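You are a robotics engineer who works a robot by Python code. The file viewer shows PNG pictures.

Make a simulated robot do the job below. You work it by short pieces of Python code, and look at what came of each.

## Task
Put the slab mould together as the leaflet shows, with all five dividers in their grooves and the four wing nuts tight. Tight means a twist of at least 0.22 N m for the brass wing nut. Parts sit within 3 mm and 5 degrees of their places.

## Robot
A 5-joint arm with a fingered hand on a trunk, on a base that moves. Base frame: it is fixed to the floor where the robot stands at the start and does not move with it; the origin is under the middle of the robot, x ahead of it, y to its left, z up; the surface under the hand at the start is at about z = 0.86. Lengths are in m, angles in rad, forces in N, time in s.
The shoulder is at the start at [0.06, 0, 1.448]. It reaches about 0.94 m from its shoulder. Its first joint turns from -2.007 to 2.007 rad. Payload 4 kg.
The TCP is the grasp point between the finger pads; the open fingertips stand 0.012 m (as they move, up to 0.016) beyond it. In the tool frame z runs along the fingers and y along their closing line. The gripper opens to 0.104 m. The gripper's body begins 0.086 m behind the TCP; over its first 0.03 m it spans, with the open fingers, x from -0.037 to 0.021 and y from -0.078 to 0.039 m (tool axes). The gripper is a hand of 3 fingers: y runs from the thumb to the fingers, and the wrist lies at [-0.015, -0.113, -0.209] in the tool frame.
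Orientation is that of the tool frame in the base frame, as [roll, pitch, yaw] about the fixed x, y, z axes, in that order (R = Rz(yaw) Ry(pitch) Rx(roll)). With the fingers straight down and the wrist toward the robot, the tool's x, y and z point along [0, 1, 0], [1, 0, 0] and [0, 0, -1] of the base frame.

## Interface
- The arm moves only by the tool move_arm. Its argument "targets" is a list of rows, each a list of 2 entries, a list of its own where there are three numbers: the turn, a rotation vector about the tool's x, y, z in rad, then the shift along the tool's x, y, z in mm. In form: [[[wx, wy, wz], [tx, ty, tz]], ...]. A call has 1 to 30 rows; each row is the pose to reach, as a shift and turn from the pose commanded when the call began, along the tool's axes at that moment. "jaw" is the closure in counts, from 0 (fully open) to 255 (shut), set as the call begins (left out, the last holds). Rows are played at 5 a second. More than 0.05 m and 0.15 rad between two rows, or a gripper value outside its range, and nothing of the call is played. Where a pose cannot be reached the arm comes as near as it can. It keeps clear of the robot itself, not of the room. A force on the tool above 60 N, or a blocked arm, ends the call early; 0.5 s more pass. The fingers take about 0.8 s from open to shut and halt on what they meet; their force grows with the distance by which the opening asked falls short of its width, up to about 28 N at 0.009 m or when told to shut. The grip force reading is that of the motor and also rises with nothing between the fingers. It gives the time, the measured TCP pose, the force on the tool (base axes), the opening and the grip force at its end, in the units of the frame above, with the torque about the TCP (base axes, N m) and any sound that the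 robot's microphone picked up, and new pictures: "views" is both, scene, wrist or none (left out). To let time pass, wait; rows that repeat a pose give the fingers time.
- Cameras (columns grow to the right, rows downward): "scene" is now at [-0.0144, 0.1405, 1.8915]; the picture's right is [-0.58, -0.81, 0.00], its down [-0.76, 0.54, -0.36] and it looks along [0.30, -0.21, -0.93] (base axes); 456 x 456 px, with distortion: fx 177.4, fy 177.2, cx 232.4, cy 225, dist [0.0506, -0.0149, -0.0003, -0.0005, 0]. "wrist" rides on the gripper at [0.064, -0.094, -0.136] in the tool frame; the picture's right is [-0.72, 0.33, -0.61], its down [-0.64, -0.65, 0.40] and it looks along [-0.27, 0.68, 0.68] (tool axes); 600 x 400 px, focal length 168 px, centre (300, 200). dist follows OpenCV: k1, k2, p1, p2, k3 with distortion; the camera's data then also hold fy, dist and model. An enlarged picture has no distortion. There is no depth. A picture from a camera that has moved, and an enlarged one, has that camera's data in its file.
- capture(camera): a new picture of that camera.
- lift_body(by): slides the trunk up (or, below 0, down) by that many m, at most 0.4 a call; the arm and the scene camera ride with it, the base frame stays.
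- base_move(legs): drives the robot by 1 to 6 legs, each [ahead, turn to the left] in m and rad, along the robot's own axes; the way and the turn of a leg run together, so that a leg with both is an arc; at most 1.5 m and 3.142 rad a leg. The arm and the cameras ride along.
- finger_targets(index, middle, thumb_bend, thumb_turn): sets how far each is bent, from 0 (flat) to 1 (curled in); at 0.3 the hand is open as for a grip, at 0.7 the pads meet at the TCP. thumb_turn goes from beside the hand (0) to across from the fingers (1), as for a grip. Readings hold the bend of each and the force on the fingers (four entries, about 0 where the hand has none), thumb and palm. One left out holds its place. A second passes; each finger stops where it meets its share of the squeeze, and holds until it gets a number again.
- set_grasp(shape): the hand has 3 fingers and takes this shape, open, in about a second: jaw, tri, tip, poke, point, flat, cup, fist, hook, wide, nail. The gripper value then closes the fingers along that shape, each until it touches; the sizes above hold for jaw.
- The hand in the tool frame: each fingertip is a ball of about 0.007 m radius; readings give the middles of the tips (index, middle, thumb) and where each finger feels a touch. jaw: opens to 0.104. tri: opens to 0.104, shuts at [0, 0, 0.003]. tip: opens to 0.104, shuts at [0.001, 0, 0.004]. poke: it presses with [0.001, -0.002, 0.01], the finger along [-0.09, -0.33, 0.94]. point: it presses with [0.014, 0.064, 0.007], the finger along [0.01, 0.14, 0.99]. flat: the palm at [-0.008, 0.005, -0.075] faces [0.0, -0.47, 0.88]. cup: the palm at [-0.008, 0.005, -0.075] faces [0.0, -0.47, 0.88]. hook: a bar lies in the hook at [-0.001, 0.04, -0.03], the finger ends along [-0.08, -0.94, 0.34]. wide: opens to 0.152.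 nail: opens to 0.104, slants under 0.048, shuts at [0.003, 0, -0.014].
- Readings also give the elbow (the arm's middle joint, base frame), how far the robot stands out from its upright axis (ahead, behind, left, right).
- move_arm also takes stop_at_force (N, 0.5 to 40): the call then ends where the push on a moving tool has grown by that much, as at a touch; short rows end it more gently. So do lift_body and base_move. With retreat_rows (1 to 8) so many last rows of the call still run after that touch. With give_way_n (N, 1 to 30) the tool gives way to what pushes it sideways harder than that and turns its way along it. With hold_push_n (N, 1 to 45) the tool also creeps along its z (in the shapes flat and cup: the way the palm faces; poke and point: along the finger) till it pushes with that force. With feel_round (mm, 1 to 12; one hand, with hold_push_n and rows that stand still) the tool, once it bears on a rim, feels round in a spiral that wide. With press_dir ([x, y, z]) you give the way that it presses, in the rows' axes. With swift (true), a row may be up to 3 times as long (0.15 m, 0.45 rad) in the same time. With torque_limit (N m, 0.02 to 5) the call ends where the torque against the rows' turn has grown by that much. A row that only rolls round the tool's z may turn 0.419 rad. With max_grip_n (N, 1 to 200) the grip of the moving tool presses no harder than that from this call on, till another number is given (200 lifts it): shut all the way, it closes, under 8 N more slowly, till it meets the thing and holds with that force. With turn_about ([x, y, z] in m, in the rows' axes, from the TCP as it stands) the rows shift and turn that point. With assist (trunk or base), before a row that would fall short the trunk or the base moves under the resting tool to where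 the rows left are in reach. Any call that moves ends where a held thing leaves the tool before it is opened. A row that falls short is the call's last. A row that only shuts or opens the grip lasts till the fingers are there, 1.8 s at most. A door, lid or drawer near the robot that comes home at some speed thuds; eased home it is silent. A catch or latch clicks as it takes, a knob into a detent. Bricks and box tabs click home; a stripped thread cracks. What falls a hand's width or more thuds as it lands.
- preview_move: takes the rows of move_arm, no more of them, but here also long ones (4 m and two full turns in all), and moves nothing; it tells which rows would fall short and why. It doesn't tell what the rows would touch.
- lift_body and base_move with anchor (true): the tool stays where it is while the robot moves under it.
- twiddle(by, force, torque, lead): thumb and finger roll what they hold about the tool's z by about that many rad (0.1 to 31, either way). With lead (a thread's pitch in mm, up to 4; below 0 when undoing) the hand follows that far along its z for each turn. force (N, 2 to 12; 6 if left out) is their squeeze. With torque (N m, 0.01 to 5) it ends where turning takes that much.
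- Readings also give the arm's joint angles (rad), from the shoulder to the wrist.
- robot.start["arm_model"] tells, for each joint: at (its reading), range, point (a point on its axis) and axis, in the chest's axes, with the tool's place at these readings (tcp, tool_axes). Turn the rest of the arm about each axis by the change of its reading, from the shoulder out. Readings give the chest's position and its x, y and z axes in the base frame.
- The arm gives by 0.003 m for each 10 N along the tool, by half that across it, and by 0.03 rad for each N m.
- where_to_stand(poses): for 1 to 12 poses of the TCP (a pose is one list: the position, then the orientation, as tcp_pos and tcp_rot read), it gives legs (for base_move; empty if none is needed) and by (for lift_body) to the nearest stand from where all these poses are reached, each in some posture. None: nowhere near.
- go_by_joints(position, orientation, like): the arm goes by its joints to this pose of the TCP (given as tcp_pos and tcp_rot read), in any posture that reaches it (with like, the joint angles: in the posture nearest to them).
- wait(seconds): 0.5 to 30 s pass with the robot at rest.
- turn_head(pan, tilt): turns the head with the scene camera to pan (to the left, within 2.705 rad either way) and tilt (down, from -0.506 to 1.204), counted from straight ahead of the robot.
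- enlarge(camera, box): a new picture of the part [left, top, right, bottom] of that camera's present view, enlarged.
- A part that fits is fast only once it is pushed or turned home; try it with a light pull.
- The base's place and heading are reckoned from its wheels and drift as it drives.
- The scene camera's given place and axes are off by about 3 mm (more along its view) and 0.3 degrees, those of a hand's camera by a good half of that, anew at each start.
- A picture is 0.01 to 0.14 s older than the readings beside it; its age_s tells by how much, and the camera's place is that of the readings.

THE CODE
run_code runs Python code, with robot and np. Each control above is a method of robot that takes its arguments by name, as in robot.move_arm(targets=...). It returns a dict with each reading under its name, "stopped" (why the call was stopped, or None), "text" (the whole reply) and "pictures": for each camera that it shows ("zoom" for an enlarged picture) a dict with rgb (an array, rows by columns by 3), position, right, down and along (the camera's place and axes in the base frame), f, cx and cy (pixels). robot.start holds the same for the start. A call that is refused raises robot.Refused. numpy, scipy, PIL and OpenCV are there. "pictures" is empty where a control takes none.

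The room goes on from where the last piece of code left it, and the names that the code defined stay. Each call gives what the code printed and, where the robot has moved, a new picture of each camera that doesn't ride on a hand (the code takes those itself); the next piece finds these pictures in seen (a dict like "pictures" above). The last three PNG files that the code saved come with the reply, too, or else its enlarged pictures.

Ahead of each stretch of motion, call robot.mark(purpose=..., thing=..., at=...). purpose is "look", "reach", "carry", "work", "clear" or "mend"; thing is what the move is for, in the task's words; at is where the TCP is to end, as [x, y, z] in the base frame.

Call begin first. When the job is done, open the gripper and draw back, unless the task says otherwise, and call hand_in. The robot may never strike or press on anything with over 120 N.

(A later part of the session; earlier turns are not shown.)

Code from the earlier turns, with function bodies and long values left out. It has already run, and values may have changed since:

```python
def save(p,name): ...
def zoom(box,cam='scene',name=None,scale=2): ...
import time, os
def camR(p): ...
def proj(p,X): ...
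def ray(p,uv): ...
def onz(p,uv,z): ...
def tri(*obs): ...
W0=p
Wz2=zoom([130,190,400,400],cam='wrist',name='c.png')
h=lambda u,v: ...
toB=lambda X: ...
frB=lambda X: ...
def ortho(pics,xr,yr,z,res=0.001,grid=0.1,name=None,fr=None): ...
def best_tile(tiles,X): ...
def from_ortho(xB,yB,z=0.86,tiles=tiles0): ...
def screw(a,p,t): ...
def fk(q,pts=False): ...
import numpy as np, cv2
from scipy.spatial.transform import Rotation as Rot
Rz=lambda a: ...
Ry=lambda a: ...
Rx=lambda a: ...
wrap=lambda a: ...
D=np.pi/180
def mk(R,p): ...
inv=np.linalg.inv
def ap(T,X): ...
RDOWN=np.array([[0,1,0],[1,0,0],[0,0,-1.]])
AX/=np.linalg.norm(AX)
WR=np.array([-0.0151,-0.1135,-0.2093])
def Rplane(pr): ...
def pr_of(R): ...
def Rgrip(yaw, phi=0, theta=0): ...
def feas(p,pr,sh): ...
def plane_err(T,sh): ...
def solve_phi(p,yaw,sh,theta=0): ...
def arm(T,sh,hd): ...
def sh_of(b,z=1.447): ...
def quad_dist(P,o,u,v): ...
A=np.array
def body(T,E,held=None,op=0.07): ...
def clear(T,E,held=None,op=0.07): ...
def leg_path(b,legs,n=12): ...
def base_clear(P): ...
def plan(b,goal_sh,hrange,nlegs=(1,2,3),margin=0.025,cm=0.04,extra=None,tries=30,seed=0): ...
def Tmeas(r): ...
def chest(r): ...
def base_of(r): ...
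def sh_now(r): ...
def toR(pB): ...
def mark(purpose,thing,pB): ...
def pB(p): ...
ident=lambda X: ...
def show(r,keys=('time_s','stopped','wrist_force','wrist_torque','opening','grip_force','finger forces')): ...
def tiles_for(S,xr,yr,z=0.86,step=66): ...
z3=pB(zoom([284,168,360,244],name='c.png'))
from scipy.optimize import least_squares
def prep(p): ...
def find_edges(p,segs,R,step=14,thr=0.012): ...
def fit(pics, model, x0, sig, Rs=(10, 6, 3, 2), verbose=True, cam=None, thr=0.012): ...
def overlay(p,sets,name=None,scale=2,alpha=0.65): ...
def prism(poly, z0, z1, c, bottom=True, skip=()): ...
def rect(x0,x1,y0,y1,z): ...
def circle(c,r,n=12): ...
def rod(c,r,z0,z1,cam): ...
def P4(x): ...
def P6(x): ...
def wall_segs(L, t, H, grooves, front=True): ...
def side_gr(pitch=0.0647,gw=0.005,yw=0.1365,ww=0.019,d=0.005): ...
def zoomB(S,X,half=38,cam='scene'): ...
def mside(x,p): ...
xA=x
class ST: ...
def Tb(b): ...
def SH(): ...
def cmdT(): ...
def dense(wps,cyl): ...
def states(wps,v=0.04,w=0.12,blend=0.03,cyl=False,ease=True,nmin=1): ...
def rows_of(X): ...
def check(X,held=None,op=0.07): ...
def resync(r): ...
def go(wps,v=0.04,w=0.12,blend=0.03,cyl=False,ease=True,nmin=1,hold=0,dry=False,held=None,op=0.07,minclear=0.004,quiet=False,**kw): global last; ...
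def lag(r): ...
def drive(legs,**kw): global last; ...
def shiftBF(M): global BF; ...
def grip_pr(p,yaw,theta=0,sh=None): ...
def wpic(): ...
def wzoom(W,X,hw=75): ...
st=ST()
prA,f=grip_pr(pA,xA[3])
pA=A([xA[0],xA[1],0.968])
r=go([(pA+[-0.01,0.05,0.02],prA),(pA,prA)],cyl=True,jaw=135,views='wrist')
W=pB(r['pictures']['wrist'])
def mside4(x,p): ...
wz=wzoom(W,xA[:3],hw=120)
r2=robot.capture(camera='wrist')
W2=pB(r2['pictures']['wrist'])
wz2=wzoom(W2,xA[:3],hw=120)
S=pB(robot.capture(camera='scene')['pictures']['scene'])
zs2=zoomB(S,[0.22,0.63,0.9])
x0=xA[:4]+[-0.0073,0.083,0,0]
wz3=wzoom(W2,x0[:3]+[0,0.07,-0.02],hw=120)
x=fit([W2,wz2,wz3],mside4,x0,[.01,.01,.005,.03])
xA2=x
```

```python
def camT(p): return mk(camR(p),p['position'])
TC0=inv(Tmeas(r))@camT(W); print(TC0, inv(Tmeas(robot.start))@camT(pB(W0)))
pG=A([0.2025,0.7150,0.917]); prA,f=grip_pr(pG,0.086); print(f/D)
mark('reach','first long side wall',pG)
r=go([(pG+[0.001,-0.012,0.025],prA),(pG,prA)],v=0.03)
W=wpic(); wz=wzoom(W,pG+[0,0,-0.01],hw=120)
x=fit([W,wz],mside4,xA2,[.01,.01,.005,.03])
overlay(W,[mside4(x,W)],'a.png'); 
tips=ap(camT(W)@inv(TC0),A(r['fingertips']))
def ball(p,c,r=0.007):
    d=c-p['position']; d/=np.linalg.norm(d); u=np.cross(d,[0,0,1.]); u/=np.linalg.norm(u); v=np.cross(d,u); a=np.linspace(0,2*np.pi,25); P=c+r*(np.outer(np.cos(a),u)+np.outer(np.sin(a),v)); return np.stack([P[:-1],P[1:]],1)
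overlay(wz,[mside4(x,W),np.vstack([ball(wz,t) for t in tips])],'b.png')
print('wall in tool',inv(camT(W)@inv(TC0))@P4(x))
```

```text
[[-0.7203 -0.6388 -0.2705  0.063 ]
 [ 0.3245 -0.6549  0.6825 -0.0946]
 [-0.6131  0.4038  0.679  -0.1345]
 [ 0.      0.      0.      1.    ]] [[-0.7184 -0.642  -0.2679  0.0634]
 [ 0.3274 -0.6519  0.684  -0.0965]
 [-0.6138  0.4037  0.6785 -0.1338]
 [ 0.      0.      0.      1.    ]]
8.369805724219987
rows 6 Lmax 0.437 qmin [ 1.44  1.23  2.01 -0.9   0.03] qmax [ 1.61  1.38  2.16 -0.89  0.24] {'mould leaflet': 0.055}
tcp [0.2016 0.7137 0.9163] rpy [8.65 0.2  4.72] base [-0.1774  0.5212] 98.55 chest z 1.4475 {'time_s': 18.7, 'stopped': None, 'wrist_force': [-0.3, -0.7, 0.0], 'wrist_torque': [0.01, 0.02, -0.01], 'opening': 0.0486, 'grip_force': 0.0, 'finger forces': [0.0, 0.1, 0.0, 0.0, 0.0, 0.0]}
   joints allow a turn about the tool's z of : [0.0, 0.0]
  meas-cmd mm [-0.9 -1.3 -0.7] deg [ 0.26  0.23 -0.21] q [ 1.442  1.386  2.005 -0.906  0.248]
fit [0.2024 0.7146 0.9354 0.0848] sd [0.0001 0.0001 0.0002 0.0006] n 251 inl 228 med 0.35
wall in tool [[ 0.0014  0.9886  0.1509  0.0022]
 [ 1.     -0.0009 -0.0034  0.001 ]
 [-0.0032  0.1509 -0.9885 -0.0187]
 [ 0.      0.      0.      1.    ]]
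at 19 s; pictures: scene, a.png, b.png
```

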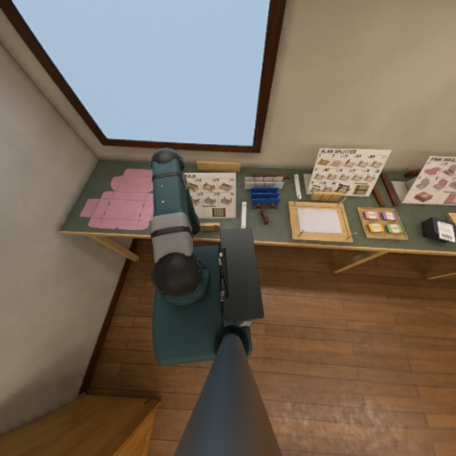

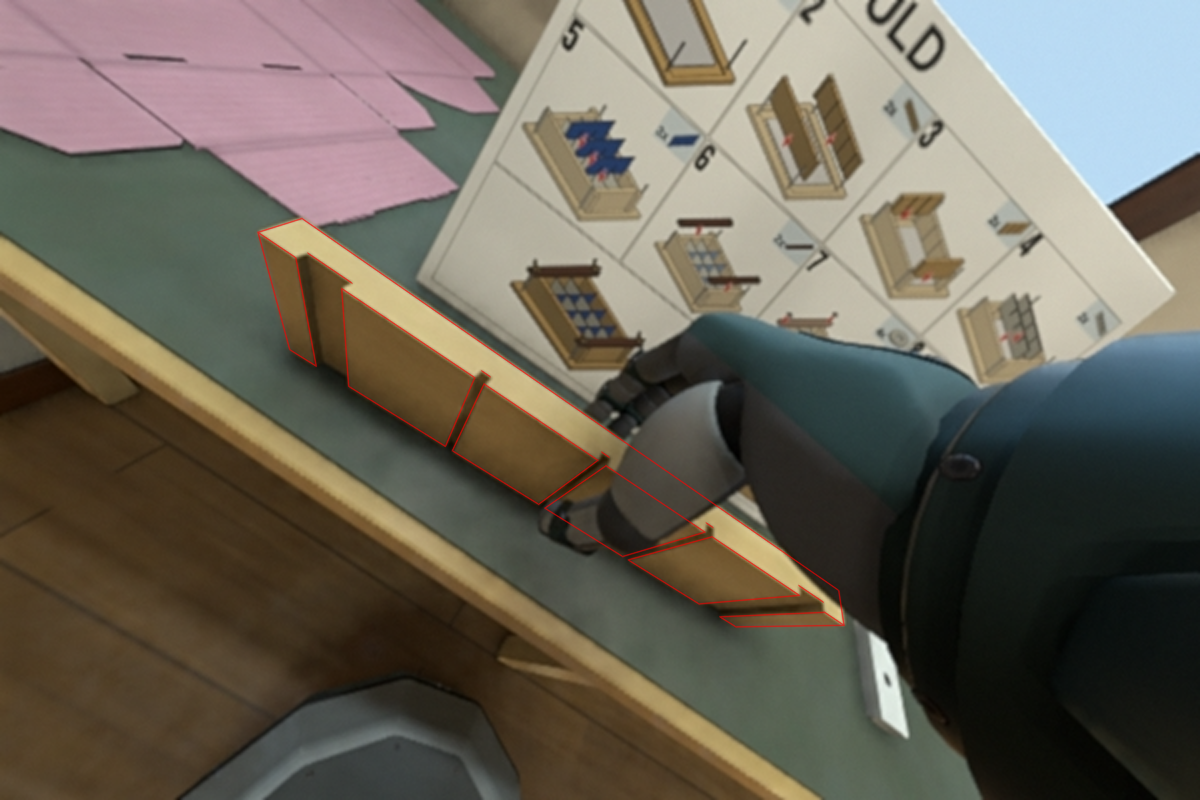

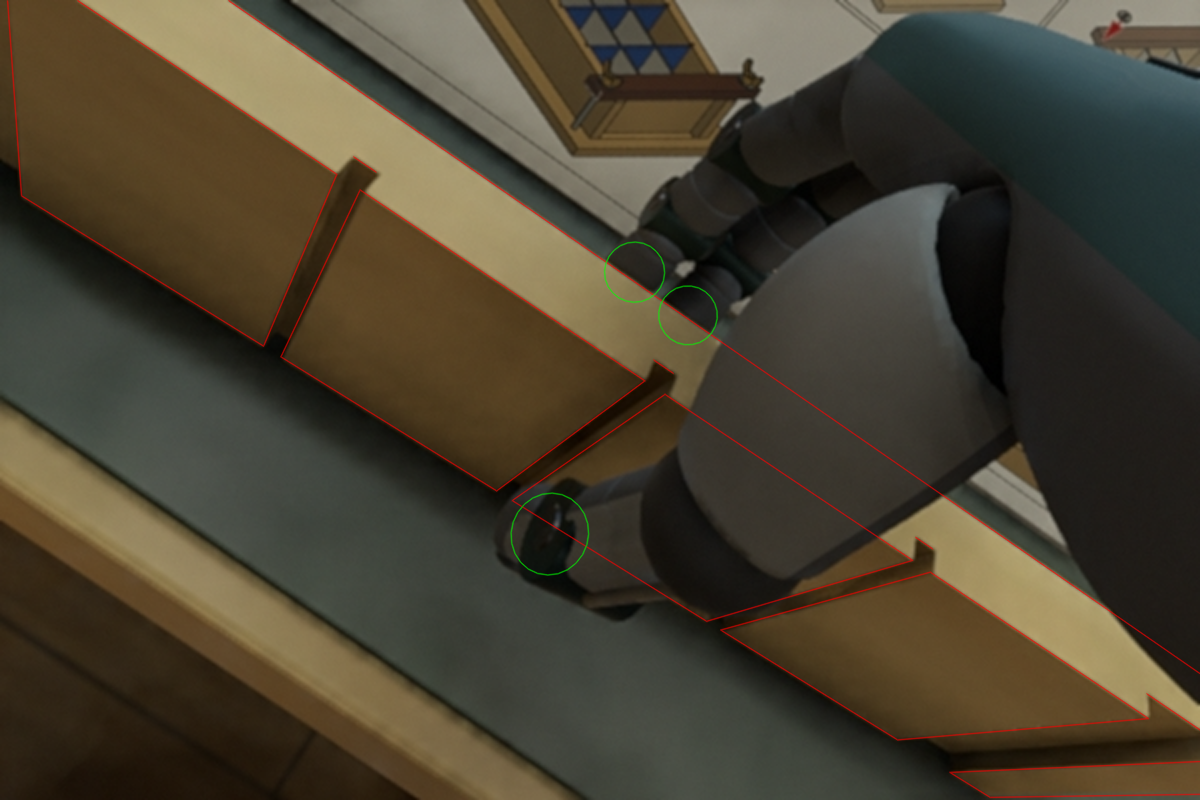

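```python
r=go([(st.p,None)],jaw=255,nmin=1,quiet=True); show(r); print(r['fingertips'])
mark('carry','first long side wall',[0.413,-0.077,0.93])
r=go([(st.p+[-0.02,0,0.135],None)],v=0.035)
TCs=[TC0,inv(Tmeas(robot.start))@camT(pB(W0))]
W=wpic(); TCs.append(inv(Tmeas(r))@camT(W)); wz=wzoom(W,st.p+[0,0,-0.01],hw=120)
SIDE=wall_segs(0.324,0.018,0.074,side_gr(0.065,0.0046,0.1375,0.019))
Tw=camT(W)@inv(TC0)
x0=np.r_[Tw[:3,3]+[0.001,0,0.019],Rot.from_matrix(Tw[:3,:3]@RDOWN.T).as_euler('xyz')[2],0,0]
m6=lambda S:(lambda x,p:ap(P6(x),S))
x=fit([W,wz],m6(SIDE),x0,[.01,.01,.01,.05,.05,.1])
overlay(W,[ap(P6(x),SIDE)],'a.png'); print('wall in tool',inv(Tw)@P6(x), x[3:]/D)
```

```text
tcp [0.2015 0.7141 0.9163] rpy [8.54 0.2  4.78] base [-0.1774  0.5211] 98.55 chest z 1.4474 {'time_s': 20.8, 'stopped': None, 'wrist_force': [0.6, -0.2, 0.7], 'wrist_torque': [0.0, -0.01, 0.02], 'opening': 0.0122, 'grip_force': 28.2, 'finger forces': [19.0, 9.4, 0.1, 0.0, 26.5, 0.0]}
   mean force : [0.18, -0.18, 0.25]
   touch : [[-0.0003, 0.0086, 0.0024], [-0.0108, 0.0094, 0.0041], [-0.0016, -0.009, 0.0025]]
   joints allow a turn about the tool's z of : [0.0, 0.0]
[[0.0002, 0.013, 0.0034], [-0.0125, 0.0143, 0.0036], [-0.001, -0.0145, 0.0015]]
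rows 6 Lmax 0.426 qmin [ 1.43  0.96  2.04 -0.9   0.24] qmax [ 1.44  1.34  2.37 -0.84  0.24] {'mould leaflet': 0.063}
tcp [0.182  0.714  1.0514] rpy [8.59 0.03 5.67] base [-0.1774  0.5212] 98.55 chest z 1.4474 {'time_s': 22.5, 'stopped': None, 'wrist_force': [0.2, 1.0, -2.4], 'wrist_torque': [-0.02, -0.01, -0.01], 'opening': 0.0116, 'grip_force': 28.1, 'finger forces': [17.2, 8.6, 0.0, 0.0, 25.7, 0.0]}
   touch : [[0.0025, 0.0088, 0.0022], [-0.0119, 0.0077, 0.0035], [-0.0027, -0.0105, 0.0023]]
   joints allow a turn about the tool's z of : [0.0, 0.0]
  meas-cmd mm [-0.5 -1.  -0.6] deg [ 0.22  0.06 -0.06] q [ 1.426  0.963  2.365 -0.846  0.244]
fit [ 0.1803  0.7152  1.0711  0.123  -0.0267  0.0161] sd [0.0002 0.0002 0.0003 0.0014 0.0022 0.0021] n 225 inl 190 med 0.31
wall in tool [[ 0.0186  0.9845  0.1743  0.0025]
 [ 0.9996 -0.0217  0.0155 -0.0011]
 [ 0.019   0.174  -0.9846 -0.0195]
 [ 0.      0.      0.      1.    ]] [ 7.0463 -1.5312  0.9233]
at 22 s; pictures: scene, a.png
```

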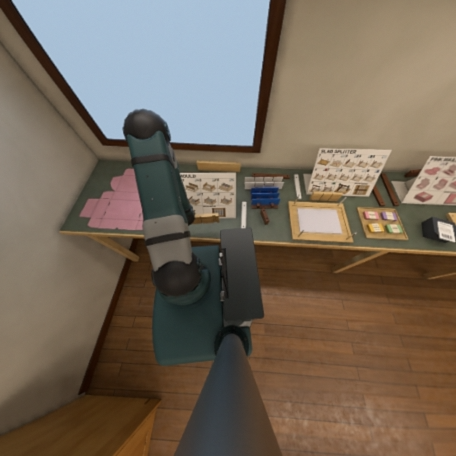

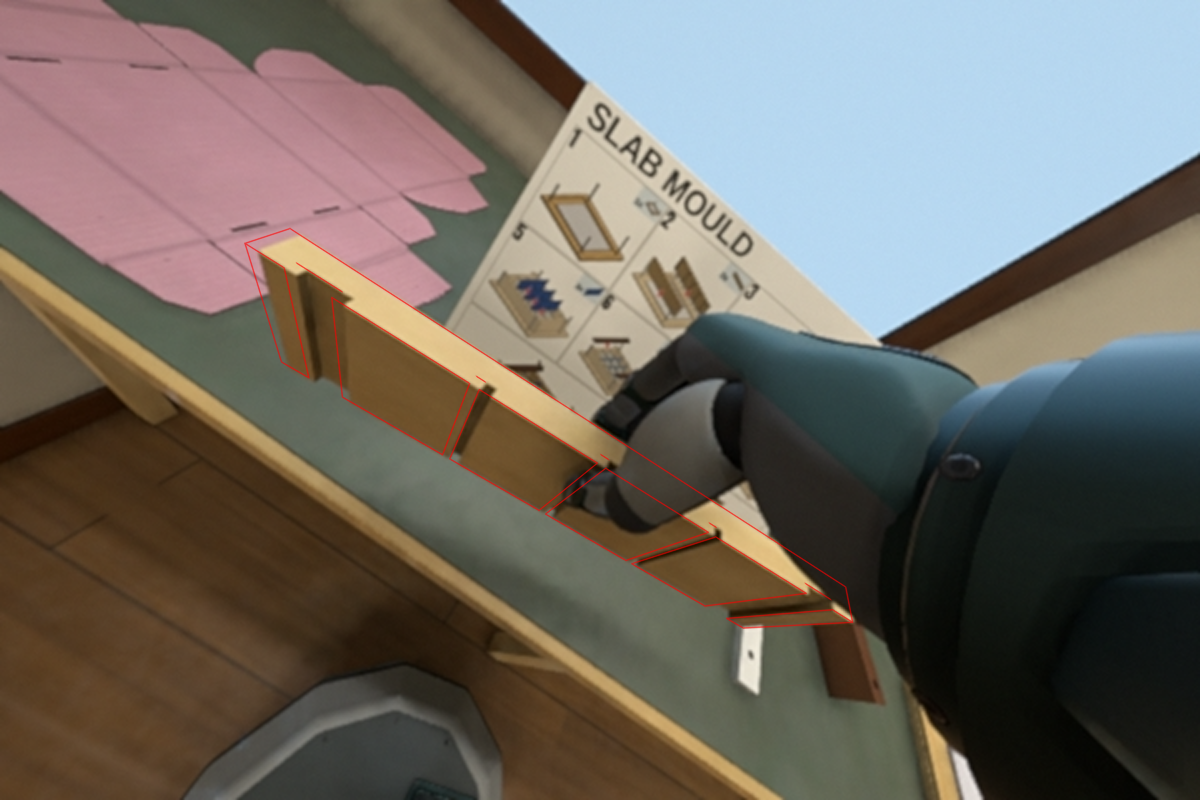

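```python
lib4 = r'''
from matplotlib.path import Path as _P
'''
try:
    exec(lib4); print('mpl ok')
except Exception as ex: print(ex)
lib4 = r'''
HANDC=A([(560,487),(590,465),(612,465),(624,442),(590,422),(606,386),(698,310),(800,326),(985,378),(1200,325),(1200,800),(980,800),(875,635),(755,512),(740,488),(642,538),(578,520)])/2
HANDO=A([(534,520),(548,497),(600,490),(618,448),(578,420),(600,380),(698,310),(800,326),(985,378),(1200,325),(1200,800),(980,800),(875,635),(755,512),(740,492),(630,556),(570,560)])/2
def mkmask(poly):
    m=np.zeros((400,600),np.uint8); cv2.fillPoly(m,[np.round(poly).astype(np.int32)],1); return m
MC=mkmask(HANDC); MO=mkmask(HANDO)|MC
_fe=find_edges if '_fe' not in globals() else _fe
def find_edges(p,segs,R,step=14,thr=0.012):
    o=_fe(p,segs,R,step,thr); m=p.get('mask')
    if m is None: return o
    out=[]
    for e in o:
        a,b=segs[e[0]]; ok=True
        for c in (e[2],proj(p,a+(b-a)*e[1])):
            u=(c-[p['cx'],p['cy']])/p['f']*168.2+[300,200]
            if m[int(np.clip(u[1],0,399)),int(np.clip(u[0],0,599))]: ok=False
        if ok: out.append(e)
    return out
def score(pics,model,x):
    n=0
    for p in pics:
        S=model(x,p)
        for k,f,c,nn in find_edges(p,S,2):
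            n+=np.exp(-0.5*(((proj(p,S[k,0]+(S[k,1]-S[k,0])*f)-c)@nn)/0.5)**2)
    return n
def mfit(pics,model,x0,sig,spread,n=8,Rs=(8,4,2),seed=0):
    rng=np.random.default_rng(seed); best=None; sc=[]
    for i in range(n):
        x1=A(x0,float)+(i>0)*rng.normal(size=len(x0))*A(spread)
        x=fit(pics,model,x1,sig,Rs,verbose=False); s=score(pics,model,x); sc.append(int(s))
        if best is None or s>best[0]: best=(s,x)
    print('scores',sorted(sc)[::-1]); return fit(pics,model,best[1],sig,(2,2))
'''
open('lib4.py','w').write(lib4); exec(lib4)
W['mask']=MC; wz['mask']=MC
wz4=wzoom(W,st.p+[0,0.11,-0.01],hw=90); wz4['mask']=MC
t=time.time()
x=mfit([W,wz,wz4],m6(SIDE),x0+[0,-0.004,0,0,0,0],[.01,.01,.01,.05,.05,.1],[.001,.003,.002,.02,.02,.02]); print(time.time()-t)
overlay(W,[ap(P6(x),SIDE)],'a.png'); overlay(wz,[ap(P6(x),SIDE)],'b.png'); print('wall in tool',inv(Tw)@P6(x), x[3:]/D)
xH=x
```

```text
No module named 'matplotlib'
scores [313, 312, 312, 312, 181, 94, 60, 50]
fit [ 0.1818  0.7096  1.0699  0.1333 -0.0117  0.0204] sd [0.0001 0.0001 0.0001 0.0005 0.001  0.001 ] n 373 inl 355 med 0.13
2.9248838424682617
wall in tool [[ 0.0282  0.9867  0.1598 -0.0033]
 [ 0.9993 -0.0318  0.0199 -0.0001]
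 [ 0.0248  0.1591 -0.9869 -0.0192]
 [ 0.      0.      0.      1.    ]] [ 7.6392 -0.6717  1.1664]
at 22 s; pictures: a.png, b.png
```

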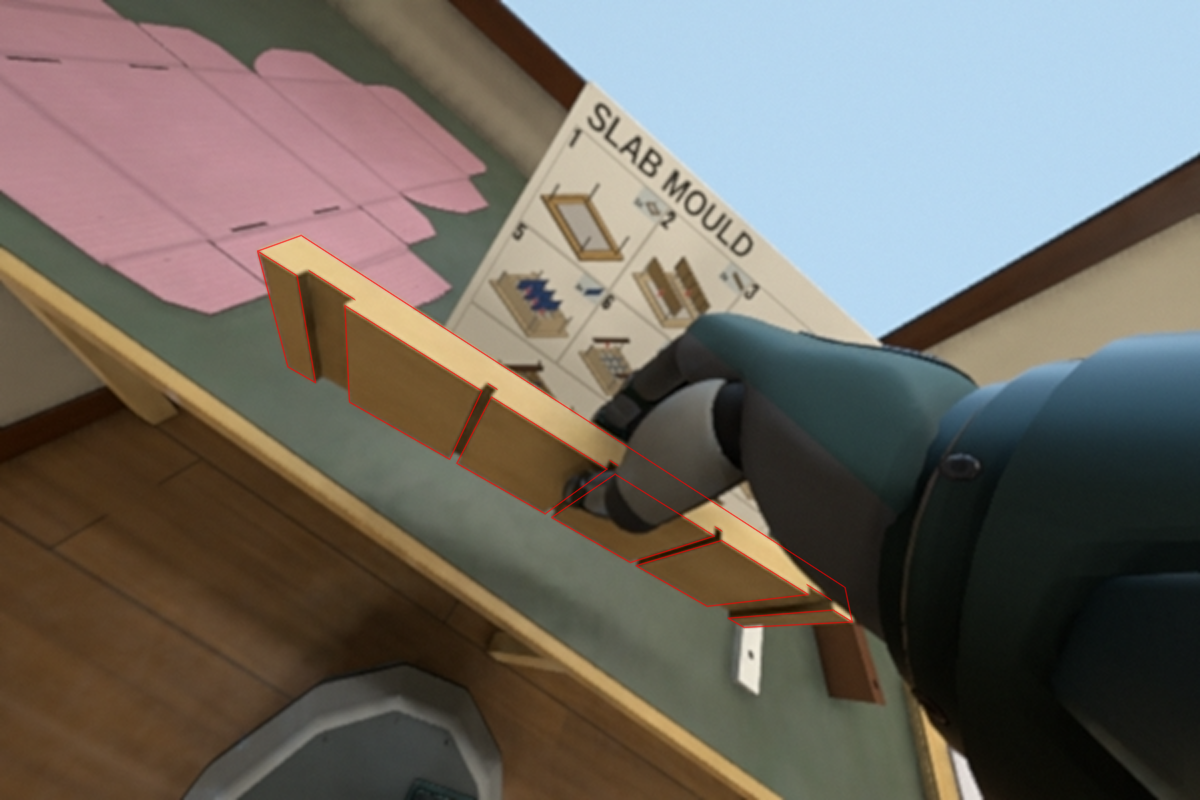

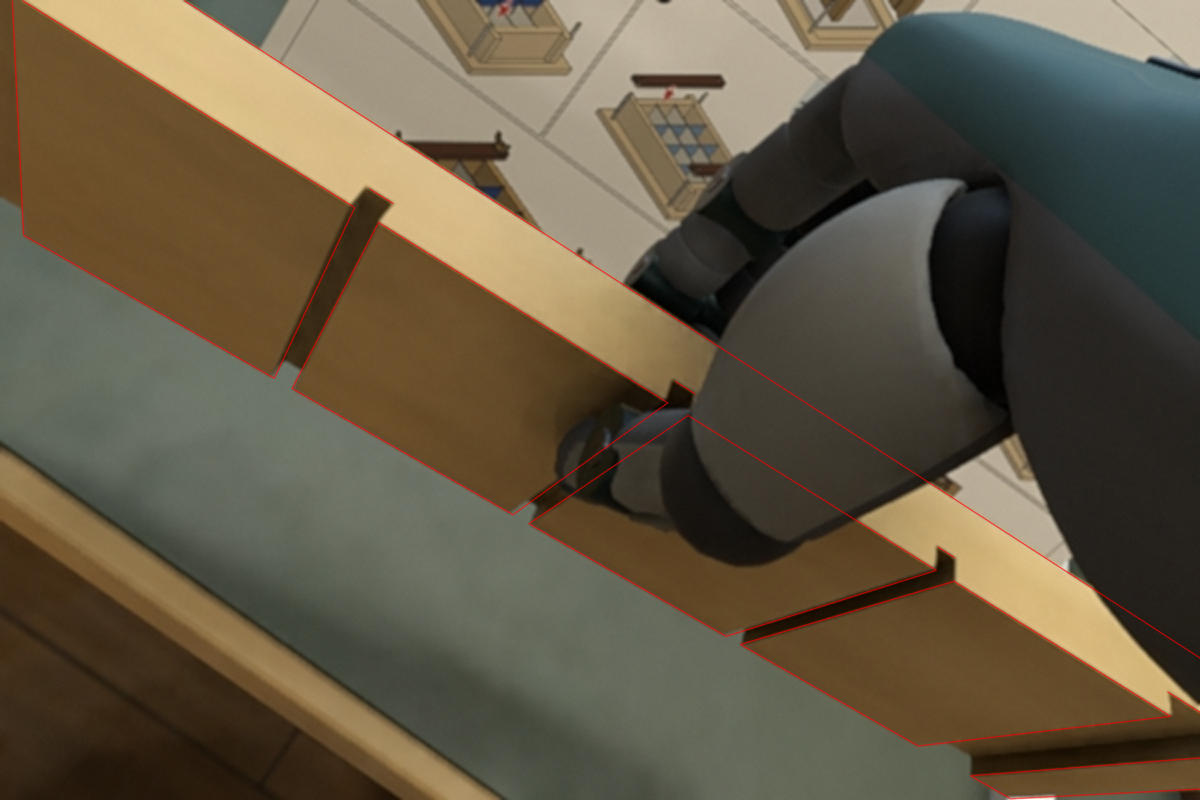

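```python
def mould_segs(cam,ox=0.1385,oy=0.18,rx=0.1065,ry=0.163,lx=0.0875,ly=0.1275,px=0.123,py=0.1435,ph=0.089,lz=0.0,pr=0.004,dep=0.005,parts='orlp'):
    S=[]
    if 'o' in parts: S.append(rect(-ox,ox,-oy,oy,0))
    if 'r' in parts: S.append(rect(-rx,rx,-ry,ry,0))
    if 'l' in parts: S.append(rect(-lx,lx,-ly,ly,lz))
    if 'p' in parts:
        for sx in(-1,1):
            for sy in(-1,1):
                c=A([sx*px,sy*py,0]); S.append(rod(c,pr,0.003,ph-0.006,cam)); S.append(circle(c+[0,0,ph],pr*0.72,8))
    return np.vstack(S)
def mm_full(x,p):
    T=P4(x); return ap(T,mould_segs(ap(inv(T),p['position']),*x[4:15]))
x0=[0.316,-0.077,0.878,0,0.1385,0.18,0.1065,0.163,0.0875,0.1275,0.123,0.1435,0.089,0,0.004]
W0B=pB(W0); Wz2B=pB(Wz2); W0B['mask']=MO; Wz2B['mask']=MO
x1=mfit([W0B,Wz2B],mm_full,x0,[.005,.005,.001,.02]+[.002]*8+[.003,.002,.0005],[.001,.001,0,.003]+[0]*11,n=4)
overlay(Wz2B,[mm_full(x1,Wz2B)],'a.png')
x2=mfit([z3],mm_full,x0,[.005,.005,.001,.02]+[.002]*8+[.003,.002,.0005],[.002,.002,0,.01]+[0]*11,n=6)
overlay(z3,[mm_full(x2,z3)],'b.png');
```

```text
scores [243, 243, 243, 243]
fit [ 0.3162 -0.0764  0.8781 -0.0002  0.1396  0.1798  0.1069  0.1622  0.0876  0.1277  0.1219  0.1436  0.0931  0.0003  0.0039] sd [0.0003 0.0007 0.0008 0.0011 0.0005 0.0006 0.0004 0.0005 0.0003 0.0004 0.0004 0.0006 0.0013 0.0003 0.0001] n 288 inl 280 med 0.14
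scores [212, 212, 212, 212, 212, 212]
fit [ 0.3161 -0.0783  0.8781  0.0141  0.1397  0.1797  0.1069  0.1623  0.0877  0.1277  0.1222  0.1437  0.089   0.0001  0.0039] sd [0.0006 0.0005 0.001  0.001  0.0002 0.0003 0.0002 0.0003 0.0002 0.0003 0.0003 0.0003 0.003  0.0004 0.0002] n 226 inl 225 med 0.10
at 22 s; pictures: a.png, b.png
```

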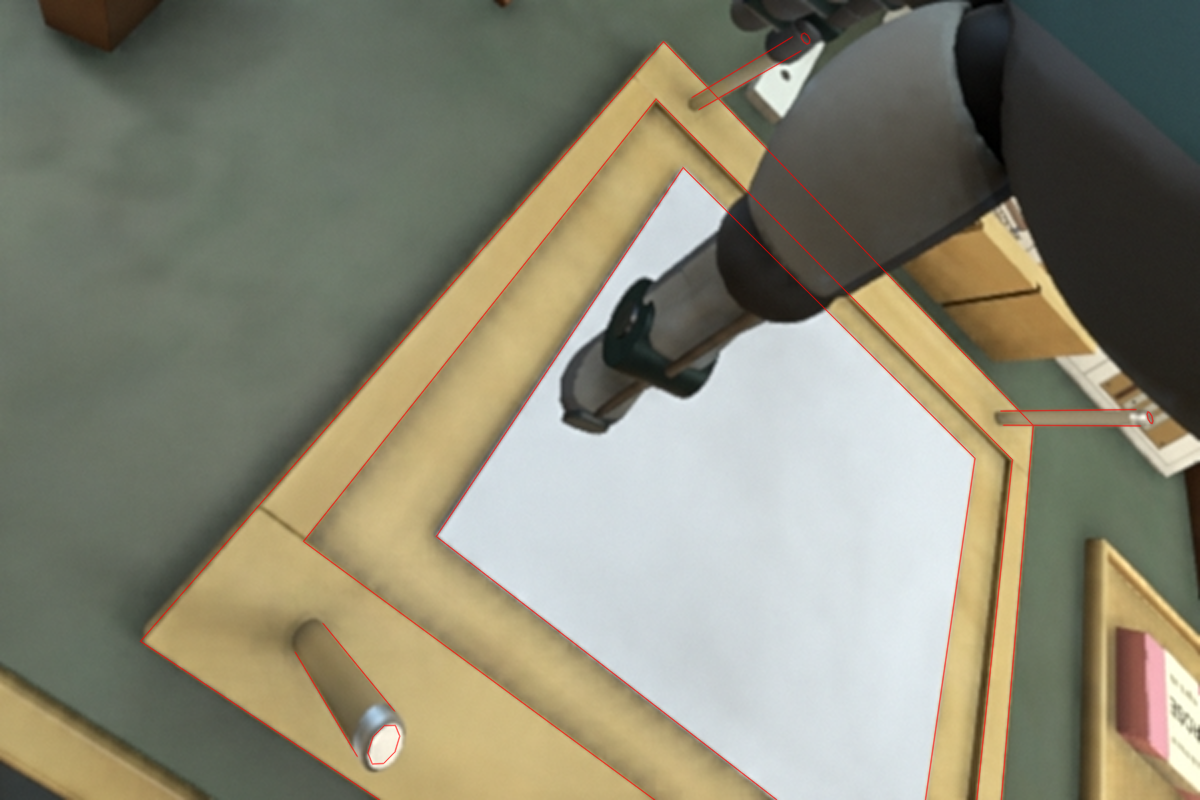

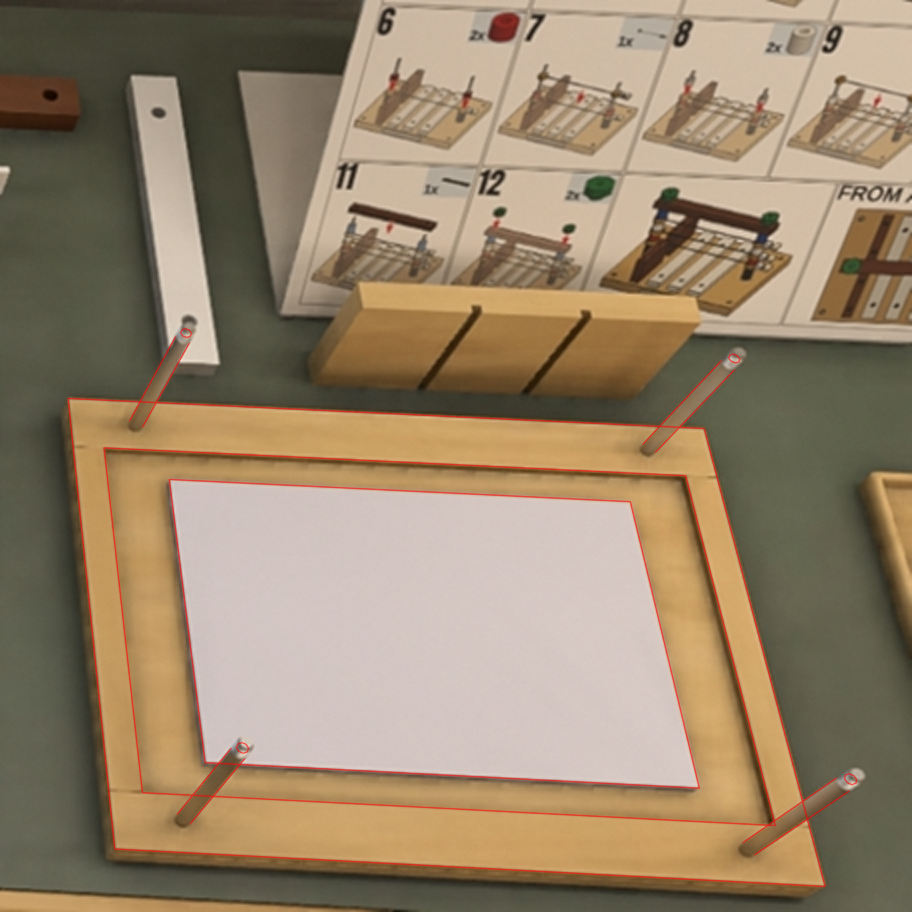

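```python
lib5 = r'''
MPOS=A([0.316,-0.0765,0.878]); TM=mk(np.eye(3),MPOS)
MD=dict(ox=0.14,oy=0.18,rx=0.107,ry=0.1625,lx=0.0878,ly=0.1278,px=0.1222,py=0.1438,ph=0.093,lz=0.0002,pr=0.004)
def mould_m(parts='orlp',PF=P4):
    def m(x,p):
        T=PF(x); return ap(T,mould_segs(ap(inv(T),p['position']),parts=parts,**MD))
    return m
def reloc(x):
    M=mk(np.eye(3),[MPOS[0],MPOS[1],0])@inv(mk(Rz(x[3]),[x[0],x[1],0])); shiftBF(M); return M
def stand_line(T):
    a=T[:3,:3]@AX; e=A([a[0],a[1],0]); e/=np.linalg.norm(e); W=ap(T,WR); o=W+e*((T[:3,3]-W)@e); return o,e
def meanT(Ts):
    return mk(Rot.from_matrix([t[:3,:3] for t in Ts]).mean().as_matrix(),np.mean([t[:3,3] for t in Ts],0))
'''
open('lib5.py','w').write(lib5); exec(lib5)
TC=meanT(TCs); TC[:3,3]=[0.064,-0.094,-0.136]; print(TC,[t[:3,3] for t in TCs])
H=TC@inv(camT(W))@P6(xH); print(H)
reloc(x2); print(st.base,st.base[2]/D,st.p)
Tt=mk(np.eye(3),[0.316+0.0974,-0.0765,0.873+0.074])@inv(H)
o,e=stand_line(Tt); g=o-e*(o[0]+0.15)/e[0]; print(Tt,o,e,g,np.linalg.norm(g-o))
legs=plan(st.base,g,(60*D,110*D),nlegs=(1,2),tries=10)
```

```text
[[-0.719  -0.6407 -0.2694  0.064 ]
 [ 0.3261 -0.6532  0.6833 -0.094 ]
 [-0.6138  0.4034  0.6786 -0.136 ]
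 [ 0.      0.      0.      1.    ]] [array([ 0.063 , -0.0946, -0.1345]), array([ 0.0634, -0.0965, -0.1338]), array([ 0.0647, -0.0953, -0.1341])]
[[ 0.0306  0.9865  0.1607 -0.0021]
 [ 0.9992 -0.0342  0.0194  0.0007]
 [ 0.0246  0.16   -0.9868 -0.0208]
 [ 0.      0.      0.      1.    ]]
[-0.1692  0.5298  1.706 ] 97.74388417701611 [0.1936 0.7186 1.052 ]
[[ 0.0306  0.9992  0.0246  0.4132]
 [ 0.9865 -0.0342  0.16   -0.071 ]
 [ 0.1607  0.0194 -0.9868  0.9268]
 [ 0.      0.      0.      1.    ]] [ 0.4173 -0.0943  1.1287] [0.9854 0.1701 0.    ] [-0.15   -0.1922  1.1287] 0.5756431414448923
legs [[-0.784, -0.237]] end [-0.156 -0.252] hd 84.2 clear 0.028 col 0.149 cost 4.2
at 22 s; pictures: none, as the robot has not moved
```

```python
mark('carry','first long side wall',Tt[:3,3])
r=drive(legs)
S=pB(r['pictures']['scene']); zs=zoomB(S,MPOS); W=wpic(); TCs.append(inv(Tmeas(r))@camT(W)); W['mask']=MC
overlay(W,[mould_m()(np.r_[MPOS,0],W),ap(camT(W)@inv(TC)@H,SIDE)],'a.png'); overlay(zs,[mould_m()(np.r_[MPOS,0],zs)],'b.png');
```

```text
tcp [ 0.2406 -0.1492  1.0512] rpy [ 8.54  0.03 -8.43] base [-0.1546 -0.251 ] 84.50 chest z 1.4492 {'time_s': 26.5, 'stopped': None, 'wrist_force': [-0.1, 0.4, -3.3], 'wrist_torque': [0.0, 0.01, -0.04], 'opening': 0.0109, 'grip_force': 27.9, 'finger forces': [18.1, 8.1, 0.0, 0.1, 26.0, 0.0]}
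   touch : [[0.0063, 0.0077, 0.0039], [-0.0109, 0.007, 0.0029], [0.0014, -0.0097, 0.0033]]
at 27 s; pictures: scene, a.png, b.png
```

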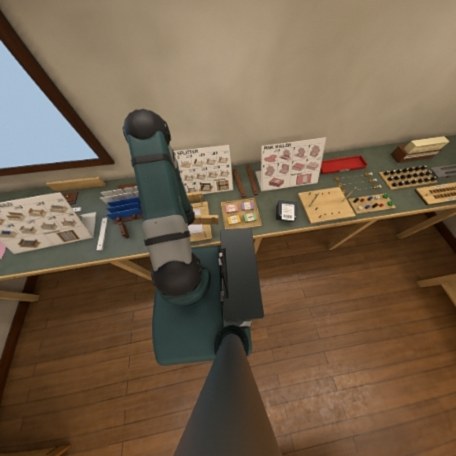

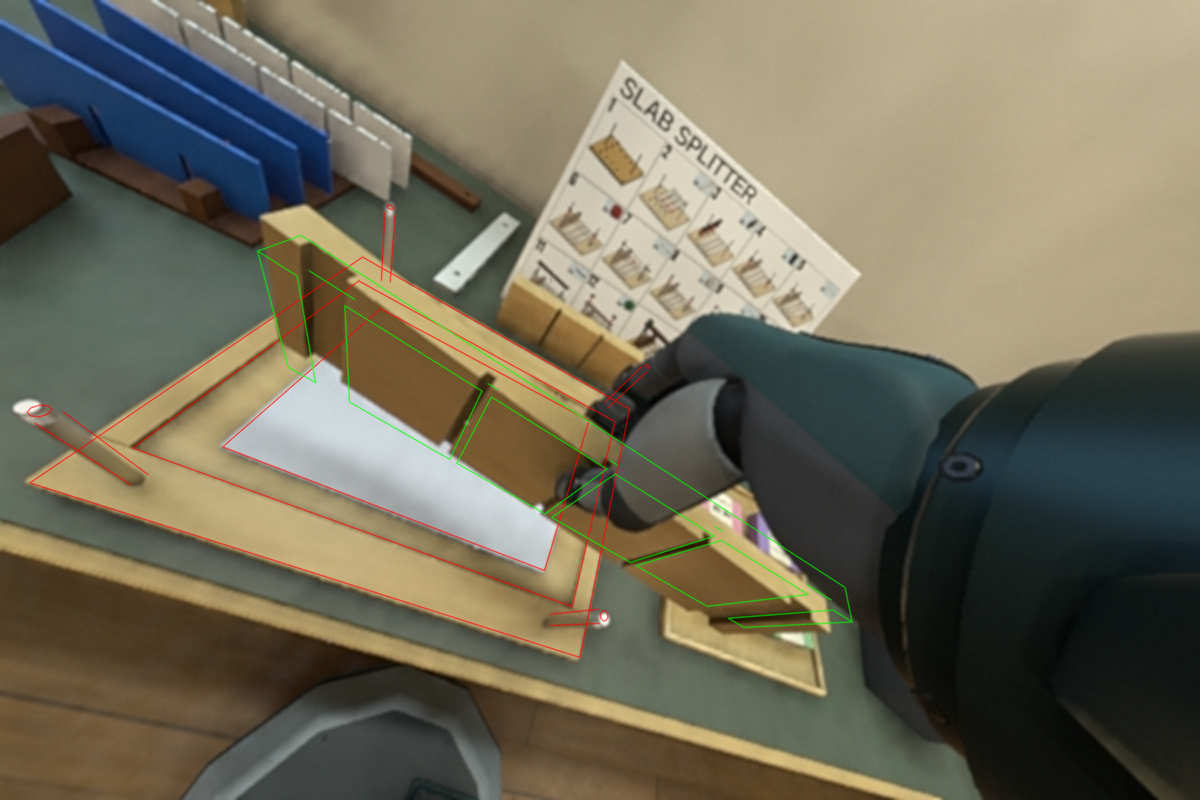

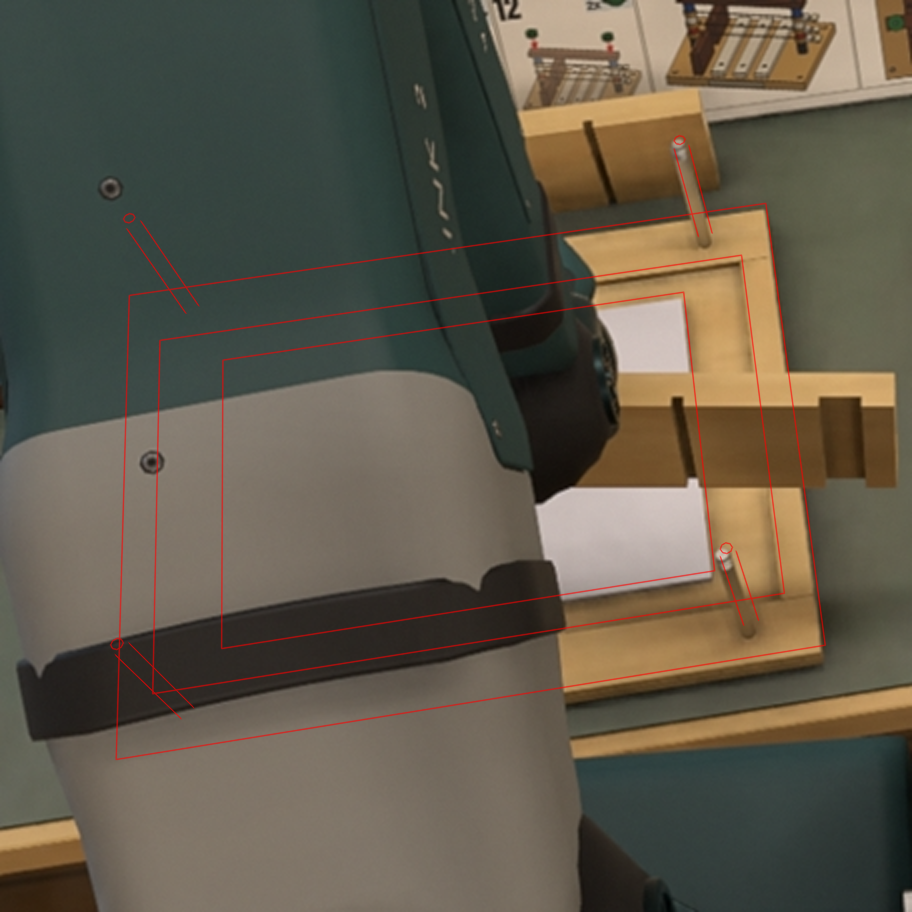

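```python
def x6(T):
    e=Rot.from_matrix(T[:3,:3]).as_euler('xyz'); return np.r_[T[:3,3],e[2],e[0],e[1]]
def wset(pts,hw=100,mask=None):
    mask=MC if mask is None else mask
    W=wpic(); P=[W]+[wzoom(W,X,hw) for X in pts]
    for p in P: p['mask']=mask
    return P
def occl(P,T,lo,hi):
    # copies of the pictures with the held box masked out
    c=ap(T,A([[x,y,z] for x in(lo[0],hi[0]) for y in(lo[1],hi[1]) for z in(lo[2],hi[2])])); u=proj(P[0],c)
    m=cv2.dilate(mkmask(cv2.convexHull(u.astype(np.float32))[:,0]),np.ones((3,3),np.uint8))|P[0]['mask']
    for p in P: prep(p)
    return [dict(p,mask=m) for p in P]
def heldfit(P,S,H,spread=(.001,.002,.002,.03,.03,.03),n=8):
    Tw=camT(P[0])@inv(TC); x=mfit(P,m6(S),x6(Tw@H),[.01,.01,.01,.05,.05,.1],spread,n=n); Hn=inv(Tw)@P6(x)
    d=inv(H)@Hn; print('  in-hand change mm',(d[:3,3]*1000).round(1),'deg',(Rot.from_matrix(d[:3,:3]).as_rotvec()/D).round(2),' part yaw,roll,pitch',(x[3:]/D).round(2)); return x,Hn
P=wset([st.p+[0,0.09,-0.02],st.p+[0,-0.04,-0.02],MPOS+[-0.1,0.1,0]])
H1=H@mk(Rz(-0.06),[0,0.003,0])
xH,H2=heldfit(P,SIDE,H1,n=12); print(x6(inv(H)@H2))
xm=mfit(occl(P,P6(xH),(-.009,-.162,-.074),(.009,.162,0)),mould_m(),np.r_[MPOS+[-0.004,0,0],0],[.01,.01,.003,.02],[.002,.002,0,.005],n=5)
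overlay(P[0],[mould_m()(xm,P[0]),ap(P6(xH),SIDE)],'a.png')
r=robot.wait(seconds=0.5); last=r; print(r['text'])
```

```text
scores [311, 193, 137, 131, 130, 126, 124, 115, 87, 72, 65, 53]
fit [ 0.2398 -0.1531  1.0705 -0.1467  0.0567  0.0391] sd [0.0001 0.0001 0.0001 0.0005 0.0008 0.001 ] n 394 inl 370 med 0.21
  in-hand change mm [-0.1 -0.5 -0.5] deg [3.88 1.16 1.39]  part yaw,roll,pitch [-8.4   3.25  2.24]
[-0.0001  0.0025 -0.0005 -0.0351  0.068   0.0195]
scores [329, 325, 322, 214, 164]
fit [ 0.3143 -0.0758  0.8797 -0.0053] sd [0.     0.0001 0.0001 0.0004] n 416 inl 380 med 0.20
time_s: 27.0
tcp_pos: [0.0796, -0.274, 1.0511]
tcp_rot: [-3.141, -0.149, 0.709]
wrist_force: [0.1, 0.2, -2.2]
mean force: [0.22, 0.21, -2.75]
wrist_torque: [0.01, -0.01, -0.01]
opening: 0.0109
grip_force: 28.2
shape: jaw
bend: [0.67, 0.67, 0.64, 1.0]
finger forces: [17.9, 8.2, 0.1, 0.1, 26.0, 0.1]
fingertips: [[0.0057, 0.0126, 0.0046], [-0.0112, 0.0117, 0.0041], [0.0009, -0.0151, 0.0027]]
touch: [[0.0061, 0.0086, 0.0042], [-0.0107, 0.0073, 0.0027], [0.0013, -0.0104, 0.0029]]
joint angles: [1.429, 0.963, 0.0, 2.365, 0.0, -0.846, 0.243]
elbow: [-0.0087, -0.2359, 1.6132]
trunk travel left (down, up): [-0.961, 0.029]
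robot x, y, heading: [-0.286, -0.0915, 0.765]
stands out: [0.286, 0.286, 0.326, 0.436]
chest position: [-0.2863, -0.0923, 1.4496]
chest axes: [[0.7247, 0.6891, 0.0002], [-0.6891, 0.7247, 0.0002], [0.0, -0.0003, 1.0]]
head pan, tilt: [-1.649, 1.1]
at 27 s; pictures: scene, a.png
```

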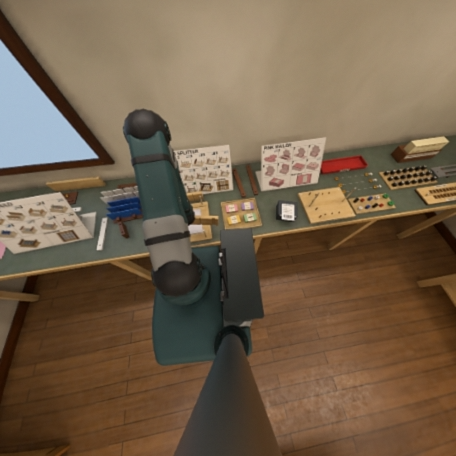

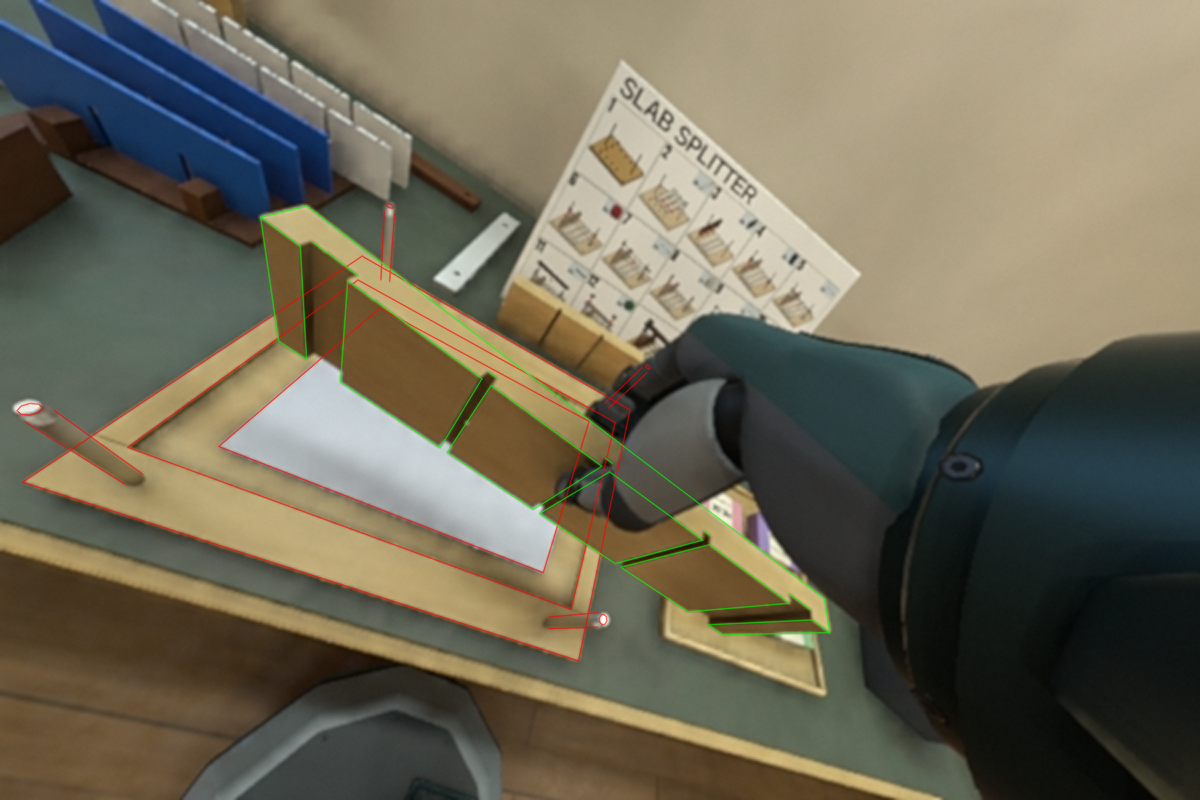

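```python
H=H2; reloc(xm)
lib6 = r'''
def place_state(Tp,H,wts=(1,1,30),sh=None):
    # feasible tool pose that puts the held part's origin at Tp, least weighted (roll,lean,yaw) error
    sh=SH() if sh is None else sh
    T=Tp@inv(H); pr0=pr_of(T[:3,:3])[0]
    def rr(z):
        d=inv(Tp)@feas(z[:3],z[3:],sh)@H; return np.r_[d[:3,3]*1e4,Rot.from_matrix(d[:3,:3]).as_rotvec()/D*A(wts)]
    s=least_squares(rr,np.r_[T[:3,3],pr0]); e=rr(s.x)[3:]/A(wts)
    return s.x[:3],s.x[3:],e
def creep(Tp,H):
    o,e=stand_line(Tp@inv(H)); n=A([-e[1],e[0],0]); hd=A([np.cos(st.base[2]),np.sin(st.base[2]),0]); return ((o-SH())@n)/(hd@n),(o-SH())@n
'''
open('lib6.py','w').write(lib6); exec(lib6)
HB=H@mk(np.eye(3),[0,0,-0.074])   # bottom centre of the wall
Tp=mk(np.eye(3),[0.316+0.0974,-0.0765,0.8797+0.012])
print(place_state(Tp,HB),creep(Tp,HB))
s=creep(Tp,HB)[0]
print(base_clear(leg_path(st.base,[[s,0]]))[0].min())
r=drive([[s,0]])
p,pr,e=place_state(Tp,HB); print(p,pr,e)
held=ap(H,A([[x,y,z] for x in(-.009,.009) for y in(-.162,0,.162) for z in(0,-.074)]))
r=go([(A([p[0]-0.012,p[1],1.048]),pr),(p+[-0.004,0,0.02],pr)],held=held,op=0.018,v=0.035)
P=wset([st.p+[0,0.11,-0.04],st.p+[0,0.0,-0.04],st.p+[0,-0.13,-0.04]],hw=75); TCs.append(inv(Tmeas(r))@camT(P[0]))
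xH,H2=heldfit(P,SIDE,H)
xm=mfit(occl(P,P6(xH),(-.009,-.162,-.074),(.009,.162,0)),mould_m(),np.r_[MPOS,0],[.01,.01,.003,.02],[.002,.002,0,.005],n=5)
overlay(P[0],[mould_m()(xm,P[0]),ap(P6(xH),SIDE)],'a.png');overlay(P[1],[mould_m()(xm,P[0]),ap(P6(xH),SIDE)],'b.png');
```

```text
(array([ 0.414 , -0.0769,  0.9459]), array([2.4532, 0.208 ]), array([2.189 , 0.4026, 0.0018])) (np.float64(0.031722882980415354), np.float64(0.03101523079812604))
0.16606768630818702
tcp [ 0.2458 -0.1166  1.0509] rpy [ 8.42 -0.03 -8.08] base [-0.1486 -0.2194] 84.81 chest z 1.4476 {'time_s': 28.2, 'stopped': None, 'wrist_force': [-0.1, 0.6, -3.0], 'wrist_torque': [-0.03, 0.03, -0.01], 'opening': 0.0109, 'grip_force': 28.2, 'finger forces': [17.8, 8.1, 0.0, 0.1, 26.0, 0.1]}
   touch : [[0.0059, 0.0077, 0.0037], [-0.0115, 0.0066, 0.0032], [0.0015, -0.011, 0.0032]]
[ 0.4136 -0.0747  0.9459] [2.4517 0.1408] [-0.2199 -0.0254 -0.0002]
rows 9 Lmax 0.516 qmin [ 1.36  0.96  1.69 -0.81  0.14] qmax [ 1.42  1.27  2.33 -0.48  0.23] {}
tcp [ 0.4079 -0.0766  0.9649] rpy [ 5.16 -2.32  0.36] base [-0.1487 -0.2213] 84.81 chest z 1.4484 {'time_s': 30.6, 'stopped': None, 'wrist_force': [-0.7, -0.1, -3.1], 'wrist_torque': [0.01, -0.01, -0.01], 'opening': 0.0112, 'grip_force': 28.4, 'finger forces': [18.9, 6.6, 0.1, 0.1, 25.6, 0.0]}
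   touch : [[0.0029, 0.0082, 0.003], [-0.0112, 0.0076, 0.0025], [0.0003, -0.0101, 0.0028]]
   joints allow a turn about the tool's z of : [0.0, 0.0]
  meas-cmd mm [-1.7 -1.9 -1. ] deg [ 0.03 -0.07  0.1 ] q [ 1.361  1.278  1.691 -0.52   0.141]
scores [100, 85, 82, 81, 75, 53, 52, 49]
fit [ 0.4034 -0.0771  0.9799 -0.021  -0.0161 -0.0024] sd [0.0001 0.0001 0.0001 0.0005 0.0011 0.0015] n 226 inl 148 med 0.54
  in-hand change mm [-2.8 -1.2 -4.2] deg [-0.77  0.04 -1.32]  part yaw,roll,pitch [-1.2  -0.92 -0.14]
scores [219, 219, 219, 219, 160]
fit [ 0.3154 -0.0746  0.8788 -0.0022] sd [0.0001 0.0001 0.0001 0.0006] n 238 inl 235 med 0.13
at 31 s; pictures: scene, a.png, b.png
```

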